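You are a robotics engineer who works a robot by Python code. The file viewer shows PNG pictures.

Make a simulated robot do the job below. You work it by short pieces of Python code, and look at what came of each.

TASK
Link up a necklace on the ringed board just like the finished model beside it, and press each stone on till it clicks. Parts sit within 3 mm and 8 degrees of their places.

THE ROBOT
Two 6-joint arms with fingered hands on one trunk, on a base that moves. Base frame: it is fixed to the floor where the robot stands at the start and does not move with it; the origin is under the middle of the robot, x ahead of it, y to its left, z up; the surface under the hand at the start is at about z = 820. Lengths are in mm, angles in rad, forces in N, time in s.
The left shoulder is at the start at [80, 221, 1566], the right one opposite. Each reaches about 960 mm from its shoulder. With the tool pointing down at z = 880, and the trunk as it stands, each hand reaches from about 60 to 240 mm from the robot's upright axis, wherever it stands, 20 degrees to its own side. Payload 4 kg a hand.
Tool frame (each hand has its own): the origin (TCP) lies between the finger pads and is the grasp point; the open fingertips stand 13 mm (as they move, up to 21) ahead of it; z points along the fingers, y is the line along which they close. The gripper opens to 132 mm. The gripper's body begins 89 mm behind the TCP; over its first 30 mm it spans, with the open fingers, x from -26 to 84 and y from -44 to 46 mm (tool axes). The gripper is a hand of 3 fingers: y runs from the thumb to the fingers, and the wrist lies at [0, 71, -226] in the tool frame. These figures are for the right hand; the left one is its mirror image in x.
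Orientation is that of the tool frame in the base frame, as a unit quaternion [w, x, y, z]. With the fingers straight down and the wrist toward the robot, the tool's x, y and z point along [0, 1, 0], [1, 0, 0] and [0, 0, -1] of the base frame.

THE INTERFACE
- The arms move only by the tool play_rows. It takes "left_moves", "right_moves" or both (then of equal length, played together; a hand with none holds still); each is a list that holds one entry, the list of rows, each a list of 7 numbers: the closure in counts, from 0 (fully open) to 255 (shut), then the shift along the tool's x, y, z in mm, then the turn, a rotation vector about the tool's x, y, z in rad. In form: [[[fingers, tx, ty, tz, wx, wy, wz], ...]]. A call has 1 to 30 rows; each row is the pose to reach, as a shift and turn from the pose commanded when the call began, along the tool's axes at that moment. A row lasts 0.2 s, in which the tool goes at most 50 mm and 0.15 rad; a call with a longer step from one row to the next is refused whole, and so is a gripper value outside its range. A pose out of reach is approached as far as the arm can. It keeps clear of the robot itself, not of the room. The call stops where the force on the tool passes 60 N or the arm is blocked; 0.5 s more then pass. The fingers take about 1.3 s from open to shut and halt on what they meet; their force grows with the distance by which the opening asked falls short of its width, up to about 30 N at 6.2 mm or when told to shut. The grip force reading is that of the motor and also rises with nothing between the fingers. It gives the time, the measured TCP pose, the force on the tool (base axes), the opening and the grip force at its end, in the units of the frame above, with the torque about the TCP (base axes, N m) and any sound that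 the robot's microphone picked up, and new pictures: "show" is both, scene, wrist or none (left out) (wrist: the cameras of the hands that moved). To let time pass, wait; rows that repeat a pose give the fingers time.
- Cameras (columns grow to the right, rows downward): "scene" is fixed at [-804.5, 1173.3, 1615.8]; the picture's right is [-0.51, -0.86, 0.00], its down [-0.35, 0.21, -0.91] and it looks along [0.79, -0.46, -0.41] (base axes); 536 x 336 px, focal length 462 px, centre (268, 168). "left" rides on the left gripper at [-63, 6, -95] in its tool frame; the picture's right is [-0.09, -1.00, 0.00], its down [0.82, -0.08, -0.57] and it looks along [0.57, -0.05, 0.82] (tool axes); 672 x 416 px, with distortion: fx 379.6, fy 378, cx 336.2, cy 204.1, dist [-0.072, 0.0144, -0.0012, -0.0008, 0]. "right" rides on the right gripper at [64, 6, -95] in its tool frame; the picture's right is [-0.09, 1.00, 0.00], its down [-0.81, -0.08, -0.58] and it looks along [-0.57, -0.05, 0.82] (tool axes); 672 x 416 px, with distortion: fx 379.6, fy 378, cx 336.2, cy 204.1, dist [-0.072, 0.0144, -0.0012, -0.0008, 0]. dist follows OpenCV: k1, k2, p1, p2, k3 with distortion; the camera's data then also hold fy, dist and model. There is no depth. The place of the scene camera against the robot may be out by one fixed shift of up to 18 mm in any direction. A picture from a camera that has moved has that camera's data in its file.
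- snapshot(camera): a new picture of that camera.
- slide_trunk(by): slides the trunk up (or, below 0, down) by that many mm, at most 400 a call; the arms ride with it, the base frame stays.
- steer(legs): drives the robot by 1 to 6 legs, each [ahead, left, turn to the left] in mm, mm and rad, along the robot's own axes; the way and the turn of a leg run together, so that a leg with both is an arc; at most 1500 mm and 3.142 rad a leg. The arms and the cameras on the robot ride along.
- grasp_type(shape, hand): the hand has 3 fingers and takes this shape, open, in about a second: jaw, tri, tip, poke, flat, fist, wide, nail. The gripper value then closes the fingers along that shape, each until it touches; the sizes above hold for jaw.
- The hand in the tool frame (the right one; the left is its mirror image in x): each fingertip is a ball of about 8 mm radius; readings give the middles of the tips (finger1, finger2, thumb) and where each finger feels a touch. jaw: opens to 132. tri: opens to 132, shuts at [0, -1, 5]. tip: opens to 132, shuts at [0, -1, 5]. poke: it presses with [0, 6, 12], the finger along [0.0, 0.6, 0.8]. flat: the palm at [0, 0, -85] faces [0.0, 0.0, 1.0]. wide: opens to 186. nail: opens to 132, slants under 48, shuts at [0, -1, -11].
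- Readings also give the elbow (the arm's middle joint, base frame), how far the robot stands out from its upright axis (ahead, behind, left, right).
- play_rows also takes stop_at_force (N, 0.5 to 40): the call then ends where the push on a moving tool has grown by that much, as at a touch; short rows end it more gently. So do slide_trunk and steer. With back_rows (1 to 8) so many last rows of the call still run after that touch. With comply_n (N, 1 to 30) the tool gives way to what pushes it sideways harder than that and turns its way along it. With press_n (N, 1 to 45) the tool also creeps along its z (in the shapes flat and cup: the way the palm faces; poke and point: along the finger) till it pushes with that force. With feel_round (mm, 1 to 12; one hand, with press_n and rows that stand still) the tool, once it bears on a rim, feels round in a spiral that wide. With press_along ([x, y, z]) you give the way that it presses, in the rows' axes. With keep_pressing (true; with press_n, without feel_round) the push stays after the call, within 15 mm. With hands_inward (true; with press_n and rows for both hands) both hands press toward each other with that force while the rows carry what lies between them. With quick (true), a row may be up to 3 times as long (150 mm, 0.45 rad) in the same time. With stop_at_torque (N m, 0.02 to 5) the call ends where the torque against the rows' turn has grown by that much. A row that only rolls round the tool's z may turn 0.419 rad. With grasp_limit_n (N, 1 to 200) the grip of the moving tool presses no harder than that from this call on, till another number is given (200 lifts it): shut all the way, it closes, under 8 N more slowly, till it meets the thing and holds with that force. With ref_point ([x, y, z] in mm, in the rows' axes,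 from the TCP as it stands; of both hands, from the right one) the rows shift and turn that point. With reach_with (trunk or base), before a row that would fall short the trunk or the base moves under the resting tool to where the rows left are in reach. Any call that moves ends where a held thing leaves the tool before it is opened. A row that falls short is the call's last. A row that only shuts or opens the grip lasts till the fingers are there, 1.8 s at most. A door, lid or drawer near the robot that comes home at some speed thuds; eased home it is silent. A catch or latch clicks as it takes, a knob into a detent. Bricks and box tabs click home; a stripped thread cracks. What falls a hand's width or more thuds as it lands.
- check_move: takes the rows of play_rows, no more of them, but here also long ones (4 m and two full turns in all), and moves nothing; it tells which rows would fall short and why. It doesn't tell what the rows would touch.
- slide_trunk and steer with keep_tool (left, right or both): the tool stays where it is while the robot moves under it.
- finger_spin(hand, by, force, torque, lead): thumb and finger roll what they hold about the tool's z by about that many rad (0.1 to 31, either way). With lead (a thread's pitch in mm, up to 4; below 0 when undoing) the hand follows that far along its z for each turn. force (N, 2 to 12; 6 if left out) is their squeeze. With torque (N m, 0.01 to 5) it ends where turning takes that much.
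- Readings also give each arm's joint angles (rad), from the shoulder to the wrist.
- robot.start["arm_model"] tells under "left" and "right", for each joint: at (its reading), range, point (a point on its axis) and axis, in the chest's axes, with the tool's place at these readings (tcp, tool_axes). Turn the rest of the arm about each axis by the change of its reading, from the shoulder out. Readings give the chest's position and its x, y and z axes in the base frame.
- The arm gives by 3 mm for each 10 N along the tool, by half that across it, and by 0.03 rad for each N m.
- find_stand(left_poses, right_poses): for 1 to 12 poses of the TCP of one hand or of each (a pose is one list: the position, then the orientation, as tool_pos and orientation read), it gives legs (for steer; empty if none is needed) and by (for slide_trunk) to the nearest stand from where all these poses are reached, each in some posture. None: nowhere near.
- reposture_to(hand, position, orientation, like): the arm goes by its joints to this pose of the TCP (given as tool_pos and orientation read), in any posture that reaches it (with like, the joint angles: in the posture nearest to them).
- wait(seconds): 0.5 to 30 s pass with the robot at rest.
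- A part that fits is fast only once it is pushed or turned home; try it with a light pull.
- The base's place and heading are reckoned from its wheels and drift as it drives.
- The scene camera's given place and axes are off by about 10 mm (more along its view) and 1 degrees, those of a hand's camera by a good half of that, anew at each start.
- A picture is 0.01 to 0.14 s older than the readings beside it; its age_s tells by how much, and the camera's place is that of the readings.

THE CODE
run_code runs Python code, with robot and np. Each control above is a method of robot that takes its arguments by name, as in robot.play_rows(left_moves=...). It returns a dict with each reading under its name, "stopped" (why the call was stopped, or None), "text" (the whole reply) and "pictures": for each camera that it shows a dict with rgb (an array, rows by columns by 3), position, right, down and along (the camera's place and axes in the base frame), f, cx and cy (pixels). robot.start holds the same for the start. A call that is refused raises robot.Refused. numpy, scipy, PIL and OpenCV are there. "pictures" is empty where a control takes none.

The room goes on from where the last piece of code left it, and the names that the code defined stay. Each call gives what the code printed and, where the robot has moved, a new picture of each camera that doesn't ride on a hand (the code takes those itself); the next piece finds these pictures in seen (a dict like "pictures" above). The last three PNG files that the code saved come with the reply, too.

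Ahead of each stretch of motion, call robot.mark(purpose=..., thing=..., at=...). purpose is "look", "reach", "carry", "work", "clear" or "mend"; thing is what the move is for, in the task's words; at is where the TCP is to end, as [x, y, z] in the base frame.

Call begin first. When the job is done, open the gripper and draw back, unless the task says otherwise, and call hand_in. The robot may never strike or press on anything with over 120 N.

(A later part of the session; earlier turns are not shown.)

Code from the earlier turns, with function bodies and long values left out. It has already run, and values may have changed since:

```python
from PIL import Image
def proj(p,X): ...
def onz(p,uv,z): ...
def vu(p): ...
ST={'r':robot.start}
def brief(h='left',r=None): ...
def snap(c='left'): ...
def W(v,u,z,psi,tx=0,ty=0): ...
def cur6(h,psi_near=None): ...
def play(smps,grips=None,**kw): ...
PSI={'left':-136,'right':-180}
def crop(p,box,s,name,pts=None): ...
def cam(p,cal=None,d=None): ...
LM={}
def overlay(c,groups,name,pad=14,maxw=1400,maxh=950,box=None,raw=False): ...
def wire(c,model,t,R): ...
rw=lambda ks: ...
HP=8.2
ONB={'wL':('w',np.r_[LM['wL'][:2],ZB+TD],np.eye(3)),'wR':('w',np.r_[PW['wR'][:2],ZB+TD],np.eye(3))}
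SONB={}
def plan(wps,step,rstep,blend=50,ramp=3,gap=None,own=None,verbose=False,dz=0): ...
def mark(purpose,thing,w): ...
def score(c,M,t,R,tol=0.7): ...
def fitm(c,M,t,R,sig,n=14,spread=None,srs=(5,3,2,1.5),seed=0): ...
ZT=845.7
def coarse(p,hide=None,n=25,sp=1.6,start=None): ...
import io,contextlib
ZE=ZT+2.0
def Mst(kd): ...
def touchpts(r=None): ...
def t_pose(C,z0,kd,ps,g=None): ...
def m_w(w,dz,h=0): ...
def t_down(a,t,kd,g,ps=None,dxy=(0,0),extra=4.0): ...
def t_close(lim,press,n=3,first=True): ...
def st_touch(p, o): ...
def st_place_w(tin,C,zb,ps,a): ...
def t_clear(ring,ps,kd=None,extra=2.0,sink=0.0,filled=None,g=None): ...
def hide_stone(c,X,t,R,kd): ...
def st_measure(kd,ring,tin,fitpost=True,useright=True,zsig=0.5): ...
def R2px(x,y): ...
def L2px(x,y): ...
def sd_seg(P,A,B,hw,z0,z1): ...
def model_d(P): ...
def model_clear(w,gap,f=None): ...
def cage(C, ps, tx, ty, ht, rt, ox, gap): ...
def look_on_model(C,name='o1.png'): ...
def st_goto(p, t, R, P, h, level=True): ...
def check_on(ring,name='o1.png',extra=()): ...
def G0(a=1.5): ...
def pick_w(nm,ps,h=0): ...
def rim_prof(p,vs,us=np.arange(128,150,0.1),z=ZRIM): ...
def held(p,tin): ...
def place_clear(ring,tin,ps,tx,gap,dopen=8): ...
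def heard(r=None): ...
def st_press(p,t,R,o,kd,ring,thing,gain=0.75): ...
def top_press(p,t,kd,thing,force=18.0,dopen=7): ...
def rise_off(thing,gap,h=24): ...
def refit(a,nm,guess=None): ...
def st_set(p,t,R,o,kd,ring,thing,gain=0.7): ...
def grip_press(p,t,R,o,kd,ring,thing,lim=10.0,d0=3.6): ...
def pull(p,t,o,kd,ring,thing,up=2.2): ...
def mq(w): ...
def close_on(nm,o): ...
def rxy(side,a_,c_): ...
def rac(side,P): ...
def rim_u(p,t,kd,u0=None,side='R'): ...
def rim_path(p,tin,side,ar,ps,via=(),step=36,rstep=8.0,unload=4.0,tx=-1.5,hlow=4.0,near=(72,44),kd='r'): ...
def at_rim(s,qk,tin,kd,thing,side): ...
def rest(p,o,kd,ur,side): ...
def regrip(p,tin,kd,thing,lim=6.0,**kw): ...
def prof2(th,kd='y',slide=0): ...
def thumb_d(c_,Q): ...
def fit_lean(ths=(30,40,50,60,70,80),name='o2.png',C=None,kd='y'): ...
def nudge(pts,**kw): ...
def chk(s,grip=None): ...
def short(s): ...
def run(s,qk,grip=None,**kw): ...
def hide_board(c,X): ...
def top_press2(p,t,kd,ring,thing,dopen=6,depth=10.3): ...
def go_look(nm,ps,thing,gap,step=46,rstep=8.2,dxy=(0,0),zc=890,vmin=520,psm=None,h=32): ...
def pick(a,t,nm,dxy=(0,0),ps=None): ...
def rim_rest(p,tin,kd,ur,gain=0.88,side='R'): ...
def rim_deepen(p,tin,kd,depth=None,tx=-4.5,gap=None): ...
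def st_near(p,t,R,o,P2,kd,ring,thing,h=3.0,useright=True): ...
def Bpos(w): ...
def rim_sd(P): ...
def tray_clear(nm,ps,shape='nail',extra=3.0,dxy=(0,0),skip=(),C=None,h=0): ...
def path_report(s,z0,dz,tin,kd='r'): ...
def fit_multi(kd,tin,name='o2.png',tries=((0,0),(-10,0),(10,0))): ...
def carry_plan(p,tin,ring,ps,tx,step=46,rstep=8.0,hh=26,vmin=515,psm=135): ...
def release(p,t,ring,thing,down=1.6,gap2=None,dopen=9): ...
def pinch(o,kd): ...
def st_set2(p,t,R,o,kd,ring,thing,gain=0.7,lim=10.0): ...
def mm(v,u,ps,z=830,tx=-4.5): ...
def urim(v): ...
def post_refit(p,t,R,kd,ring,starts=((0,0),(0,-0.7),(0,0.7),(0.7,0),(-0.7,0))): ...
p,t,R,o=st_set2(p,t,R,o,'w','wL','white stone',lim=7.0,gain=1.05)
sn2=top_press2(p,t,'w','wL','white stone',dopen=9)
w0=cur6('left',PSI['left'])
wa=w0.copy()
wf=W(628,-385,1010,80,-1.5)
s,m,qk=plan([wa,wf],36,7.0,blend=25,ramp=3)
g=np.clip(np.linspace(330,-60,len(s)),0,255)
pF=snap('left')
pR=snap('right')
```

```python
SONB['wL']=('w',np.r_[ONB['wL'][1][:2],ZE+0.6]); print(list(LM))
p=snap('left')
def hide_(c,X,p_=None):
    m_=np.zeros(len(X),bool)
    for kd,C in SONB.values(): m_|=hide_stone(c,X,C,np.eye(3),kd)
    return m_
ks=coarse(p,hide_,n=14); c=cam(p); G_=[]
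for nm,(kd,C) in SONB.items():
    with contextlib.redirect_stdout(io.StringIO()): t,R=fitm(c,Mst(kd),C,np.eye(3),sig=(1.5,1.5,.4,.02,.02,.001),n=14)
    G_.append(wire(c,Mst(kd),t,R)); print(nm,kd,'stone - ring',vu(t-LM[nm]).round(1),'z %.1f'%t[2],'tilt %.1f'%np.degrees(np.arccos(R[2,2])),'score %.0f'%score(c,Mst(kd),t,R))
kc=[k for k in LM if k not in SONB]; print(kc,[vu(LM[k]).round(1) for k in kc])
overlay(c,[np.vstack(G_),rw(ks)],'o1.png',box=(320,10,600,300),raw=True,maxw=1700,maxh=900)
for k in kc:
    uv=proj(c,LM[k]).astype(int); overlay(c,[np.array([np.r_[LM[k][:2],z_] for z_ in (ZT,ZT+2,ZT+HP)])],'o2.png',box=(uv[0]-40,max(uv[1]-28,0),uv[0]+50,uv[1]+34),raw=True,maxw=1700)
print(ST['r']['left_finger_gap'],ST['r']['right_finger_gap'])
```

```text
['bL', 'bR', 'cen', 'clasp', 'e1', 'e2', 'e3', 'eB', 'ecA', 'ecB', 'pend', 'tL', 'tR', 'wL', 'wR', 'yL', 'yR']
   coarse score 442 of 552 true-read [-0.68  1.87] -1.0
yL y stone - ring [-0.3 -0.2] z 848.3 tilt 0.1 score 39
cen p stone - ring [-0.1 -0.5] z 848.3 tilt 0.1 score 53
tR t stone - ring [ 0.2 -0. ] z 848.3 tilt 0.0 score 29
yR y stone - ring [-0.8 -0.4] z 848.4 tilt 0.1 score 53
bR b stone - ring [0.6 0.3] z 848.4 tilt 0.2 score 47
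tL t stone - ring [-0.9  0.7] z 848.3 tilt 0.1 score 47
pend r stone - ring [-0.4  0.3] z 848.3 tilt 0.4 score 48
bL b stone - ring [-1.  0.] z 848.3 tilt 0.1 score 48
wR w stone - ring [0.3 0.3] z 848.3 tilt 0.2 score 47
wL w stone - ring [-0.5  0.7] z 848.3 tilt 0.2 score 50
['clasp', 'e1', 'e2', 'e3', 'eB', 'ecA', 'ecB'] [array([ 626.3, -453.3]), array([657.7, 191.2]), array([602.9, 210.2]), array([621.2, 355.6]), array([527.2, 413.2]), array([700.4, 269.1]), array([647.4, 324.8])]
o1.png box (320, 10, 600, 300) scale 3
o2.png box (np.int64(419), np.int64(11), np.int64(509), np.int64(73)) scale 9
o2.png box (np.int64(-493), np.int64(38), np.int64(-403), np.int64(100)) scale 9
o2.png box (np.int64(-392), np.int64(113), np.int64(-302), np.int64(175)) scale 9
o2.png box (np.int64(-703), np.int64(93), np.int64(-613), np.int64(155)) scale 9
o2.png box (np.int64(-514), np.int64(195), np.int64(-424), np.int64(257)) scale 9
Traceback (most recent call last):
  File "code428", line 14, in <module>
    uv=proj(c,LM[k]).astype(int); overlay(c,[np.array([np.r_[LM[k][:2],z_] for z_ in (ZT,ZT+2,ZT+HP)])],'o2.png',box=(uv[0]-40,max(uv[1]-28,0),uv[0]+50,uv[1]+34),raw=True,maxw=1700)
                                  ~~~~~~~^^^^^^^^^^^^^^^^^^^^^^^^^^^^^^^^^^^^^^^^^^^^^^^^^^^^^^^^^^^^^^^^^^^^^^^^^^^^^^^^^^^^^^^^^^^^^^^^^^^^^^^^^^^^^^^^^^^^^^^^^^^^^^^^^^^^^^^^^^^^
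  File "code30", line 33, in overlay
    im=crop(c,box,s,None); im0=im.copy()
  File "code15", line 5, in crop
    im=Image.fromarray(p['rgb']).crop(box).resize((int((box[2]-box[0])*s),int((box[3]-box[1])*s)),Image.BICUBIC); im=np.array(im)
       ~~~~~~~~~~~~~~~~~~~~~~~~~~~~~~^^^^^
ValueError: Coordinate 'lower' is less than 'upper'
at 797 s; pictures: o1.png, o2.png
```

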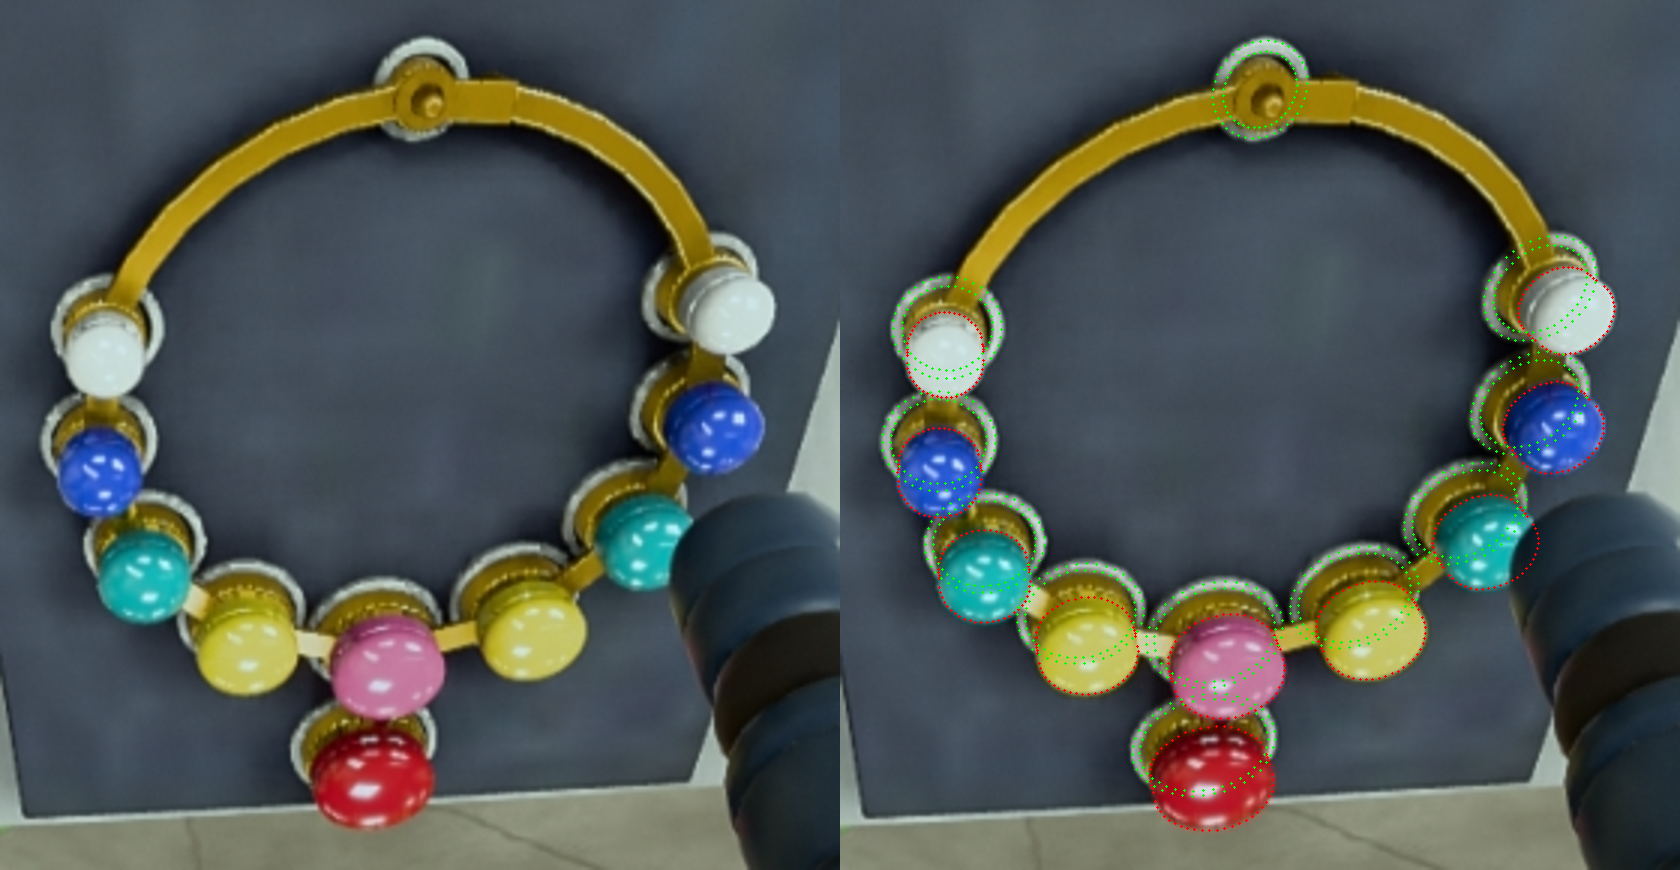

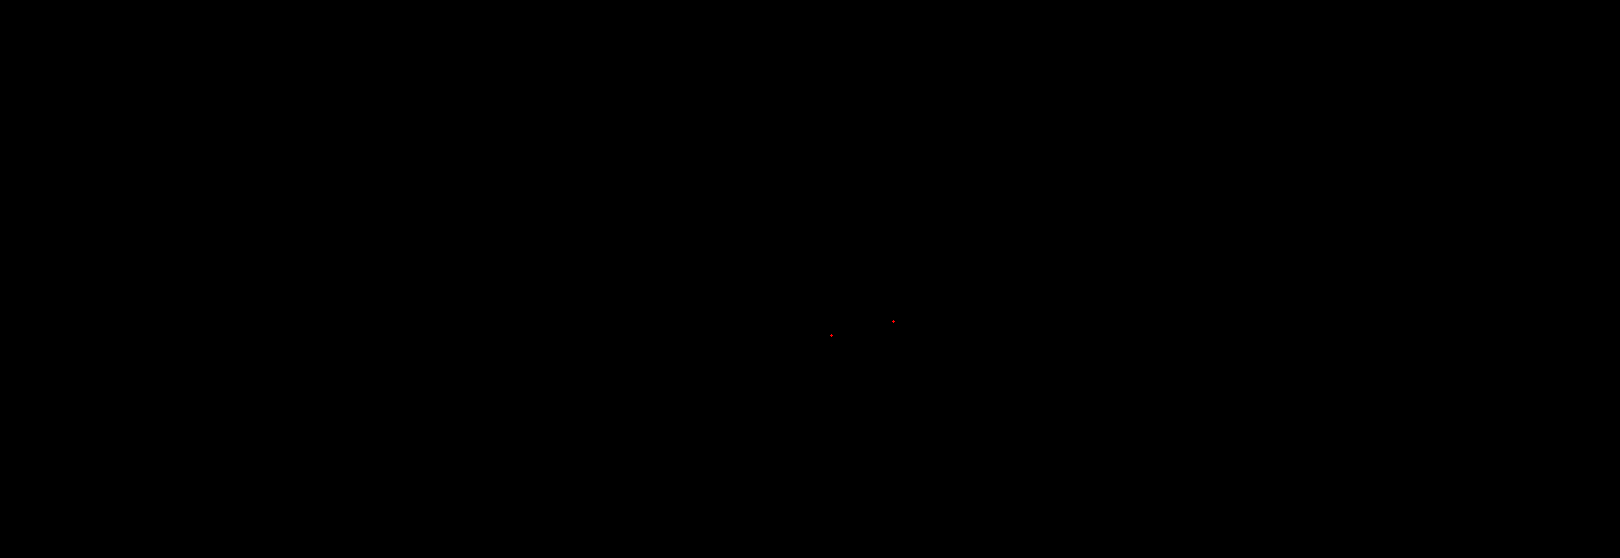

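```python
uv=proj(c,LM['clasp']).astype(int)
overlay(c,[np.array([np.r_[LM['clasp'][:2],z_] for z_ in (ZT+2,ZT+HP)])],'o1.png',box=(int(uv[0])-40,max(int(uv[1])-28,0),int(uv[0])+50,int(uv[1])+34),raw=True,maxw=1700)
print('clasp post tip - ring',vu(onz(c,np.array([[463.3,44.2]]),ZT+HP)[0]-LM['clasp']).round(1))
sc=snap('scene'); s0=robot.start['pictures']['scene']; box=(150,125,380,320)
Image.fromarray(np.hstack([crop(s0,box,4,None),crop(sc,box,4,None)])).save('o2.png')
print(ST['r']['left_finger_gap'],ST['r']['right_finger_gap'])
```

```text
o1.png box (419, 11, 509, 73) scale 9
clasp post tip - ring [0.5 1.3]
120.3 132.0
at 797 s; pictures: o1.png, o2.png
```

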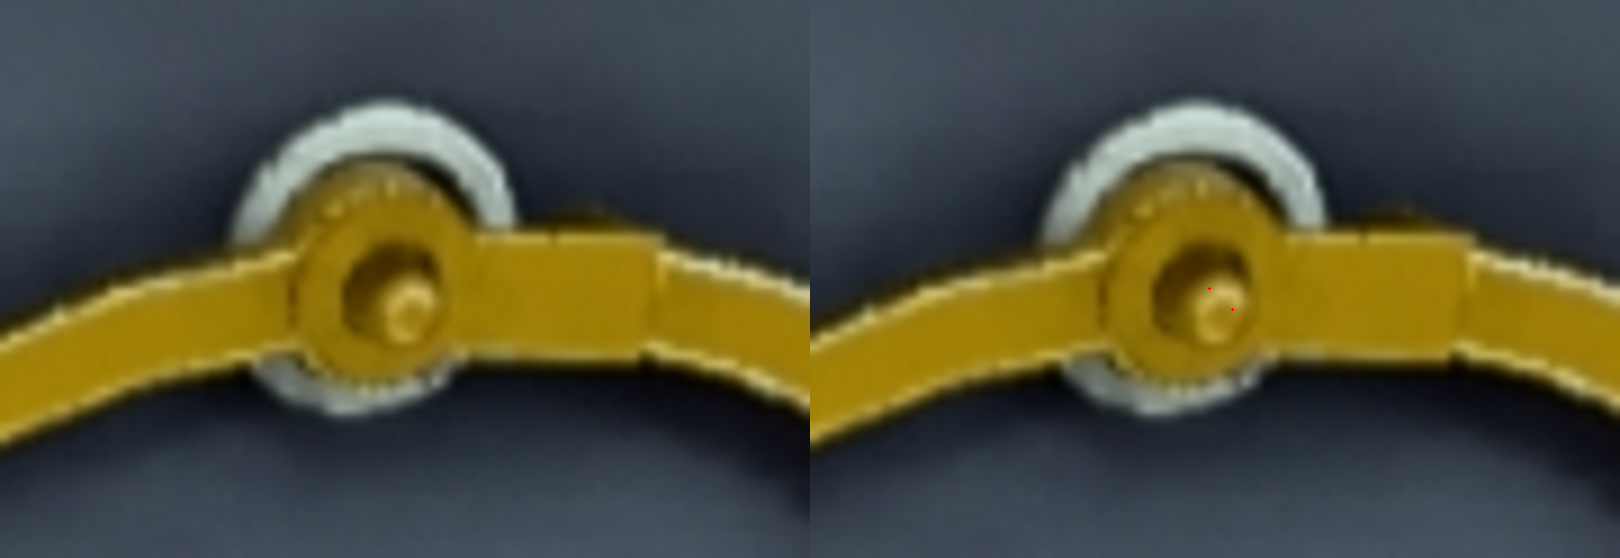

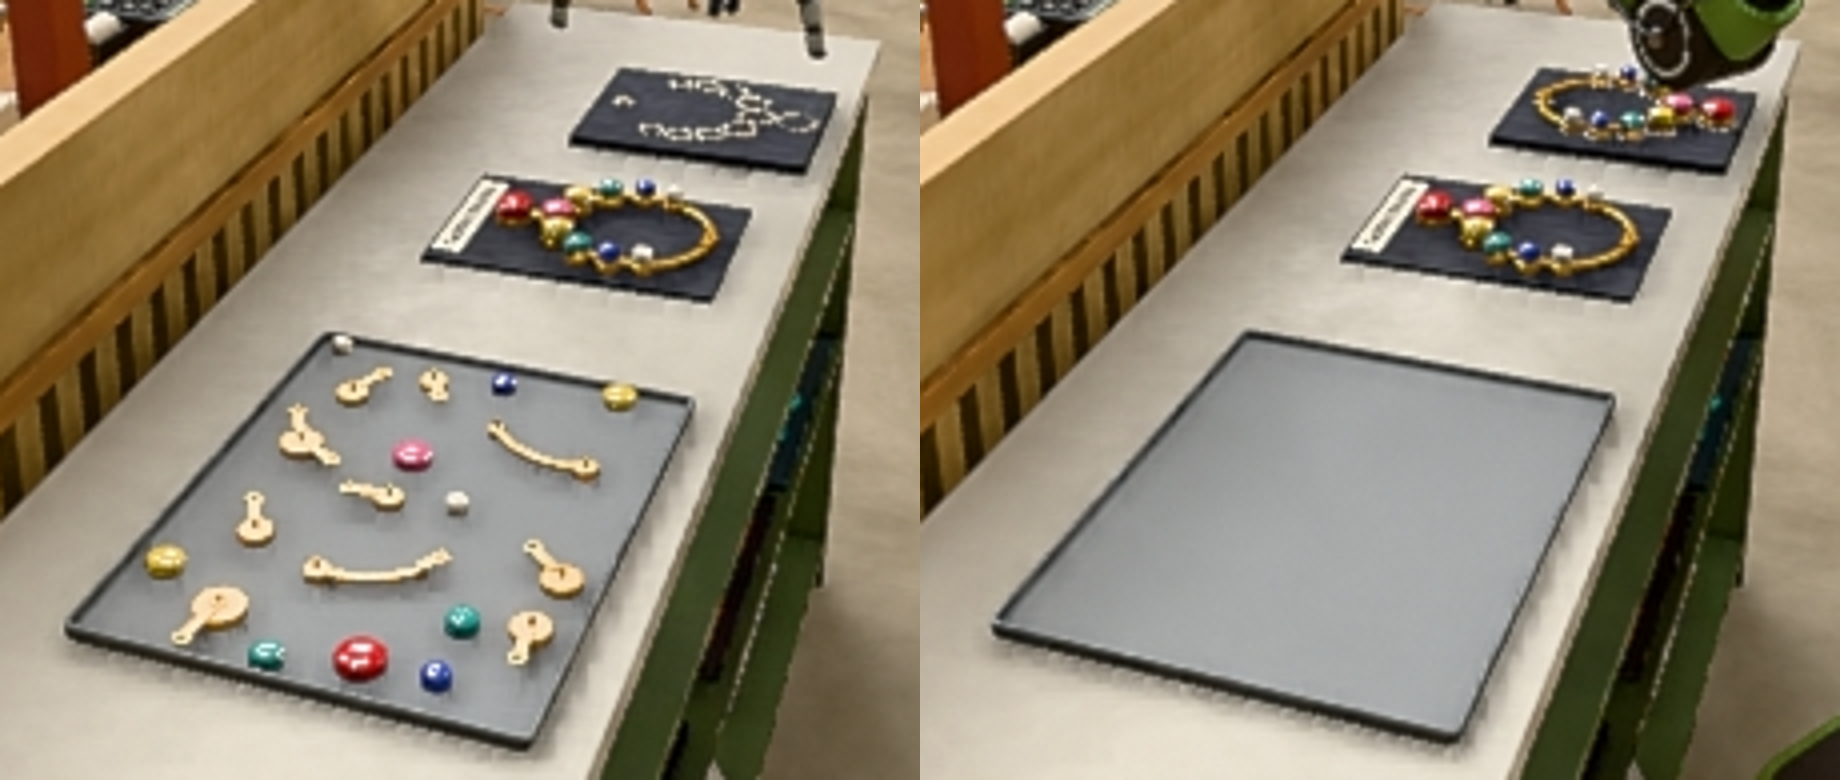

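Request:
hand_in()

```text
Handed in.
```

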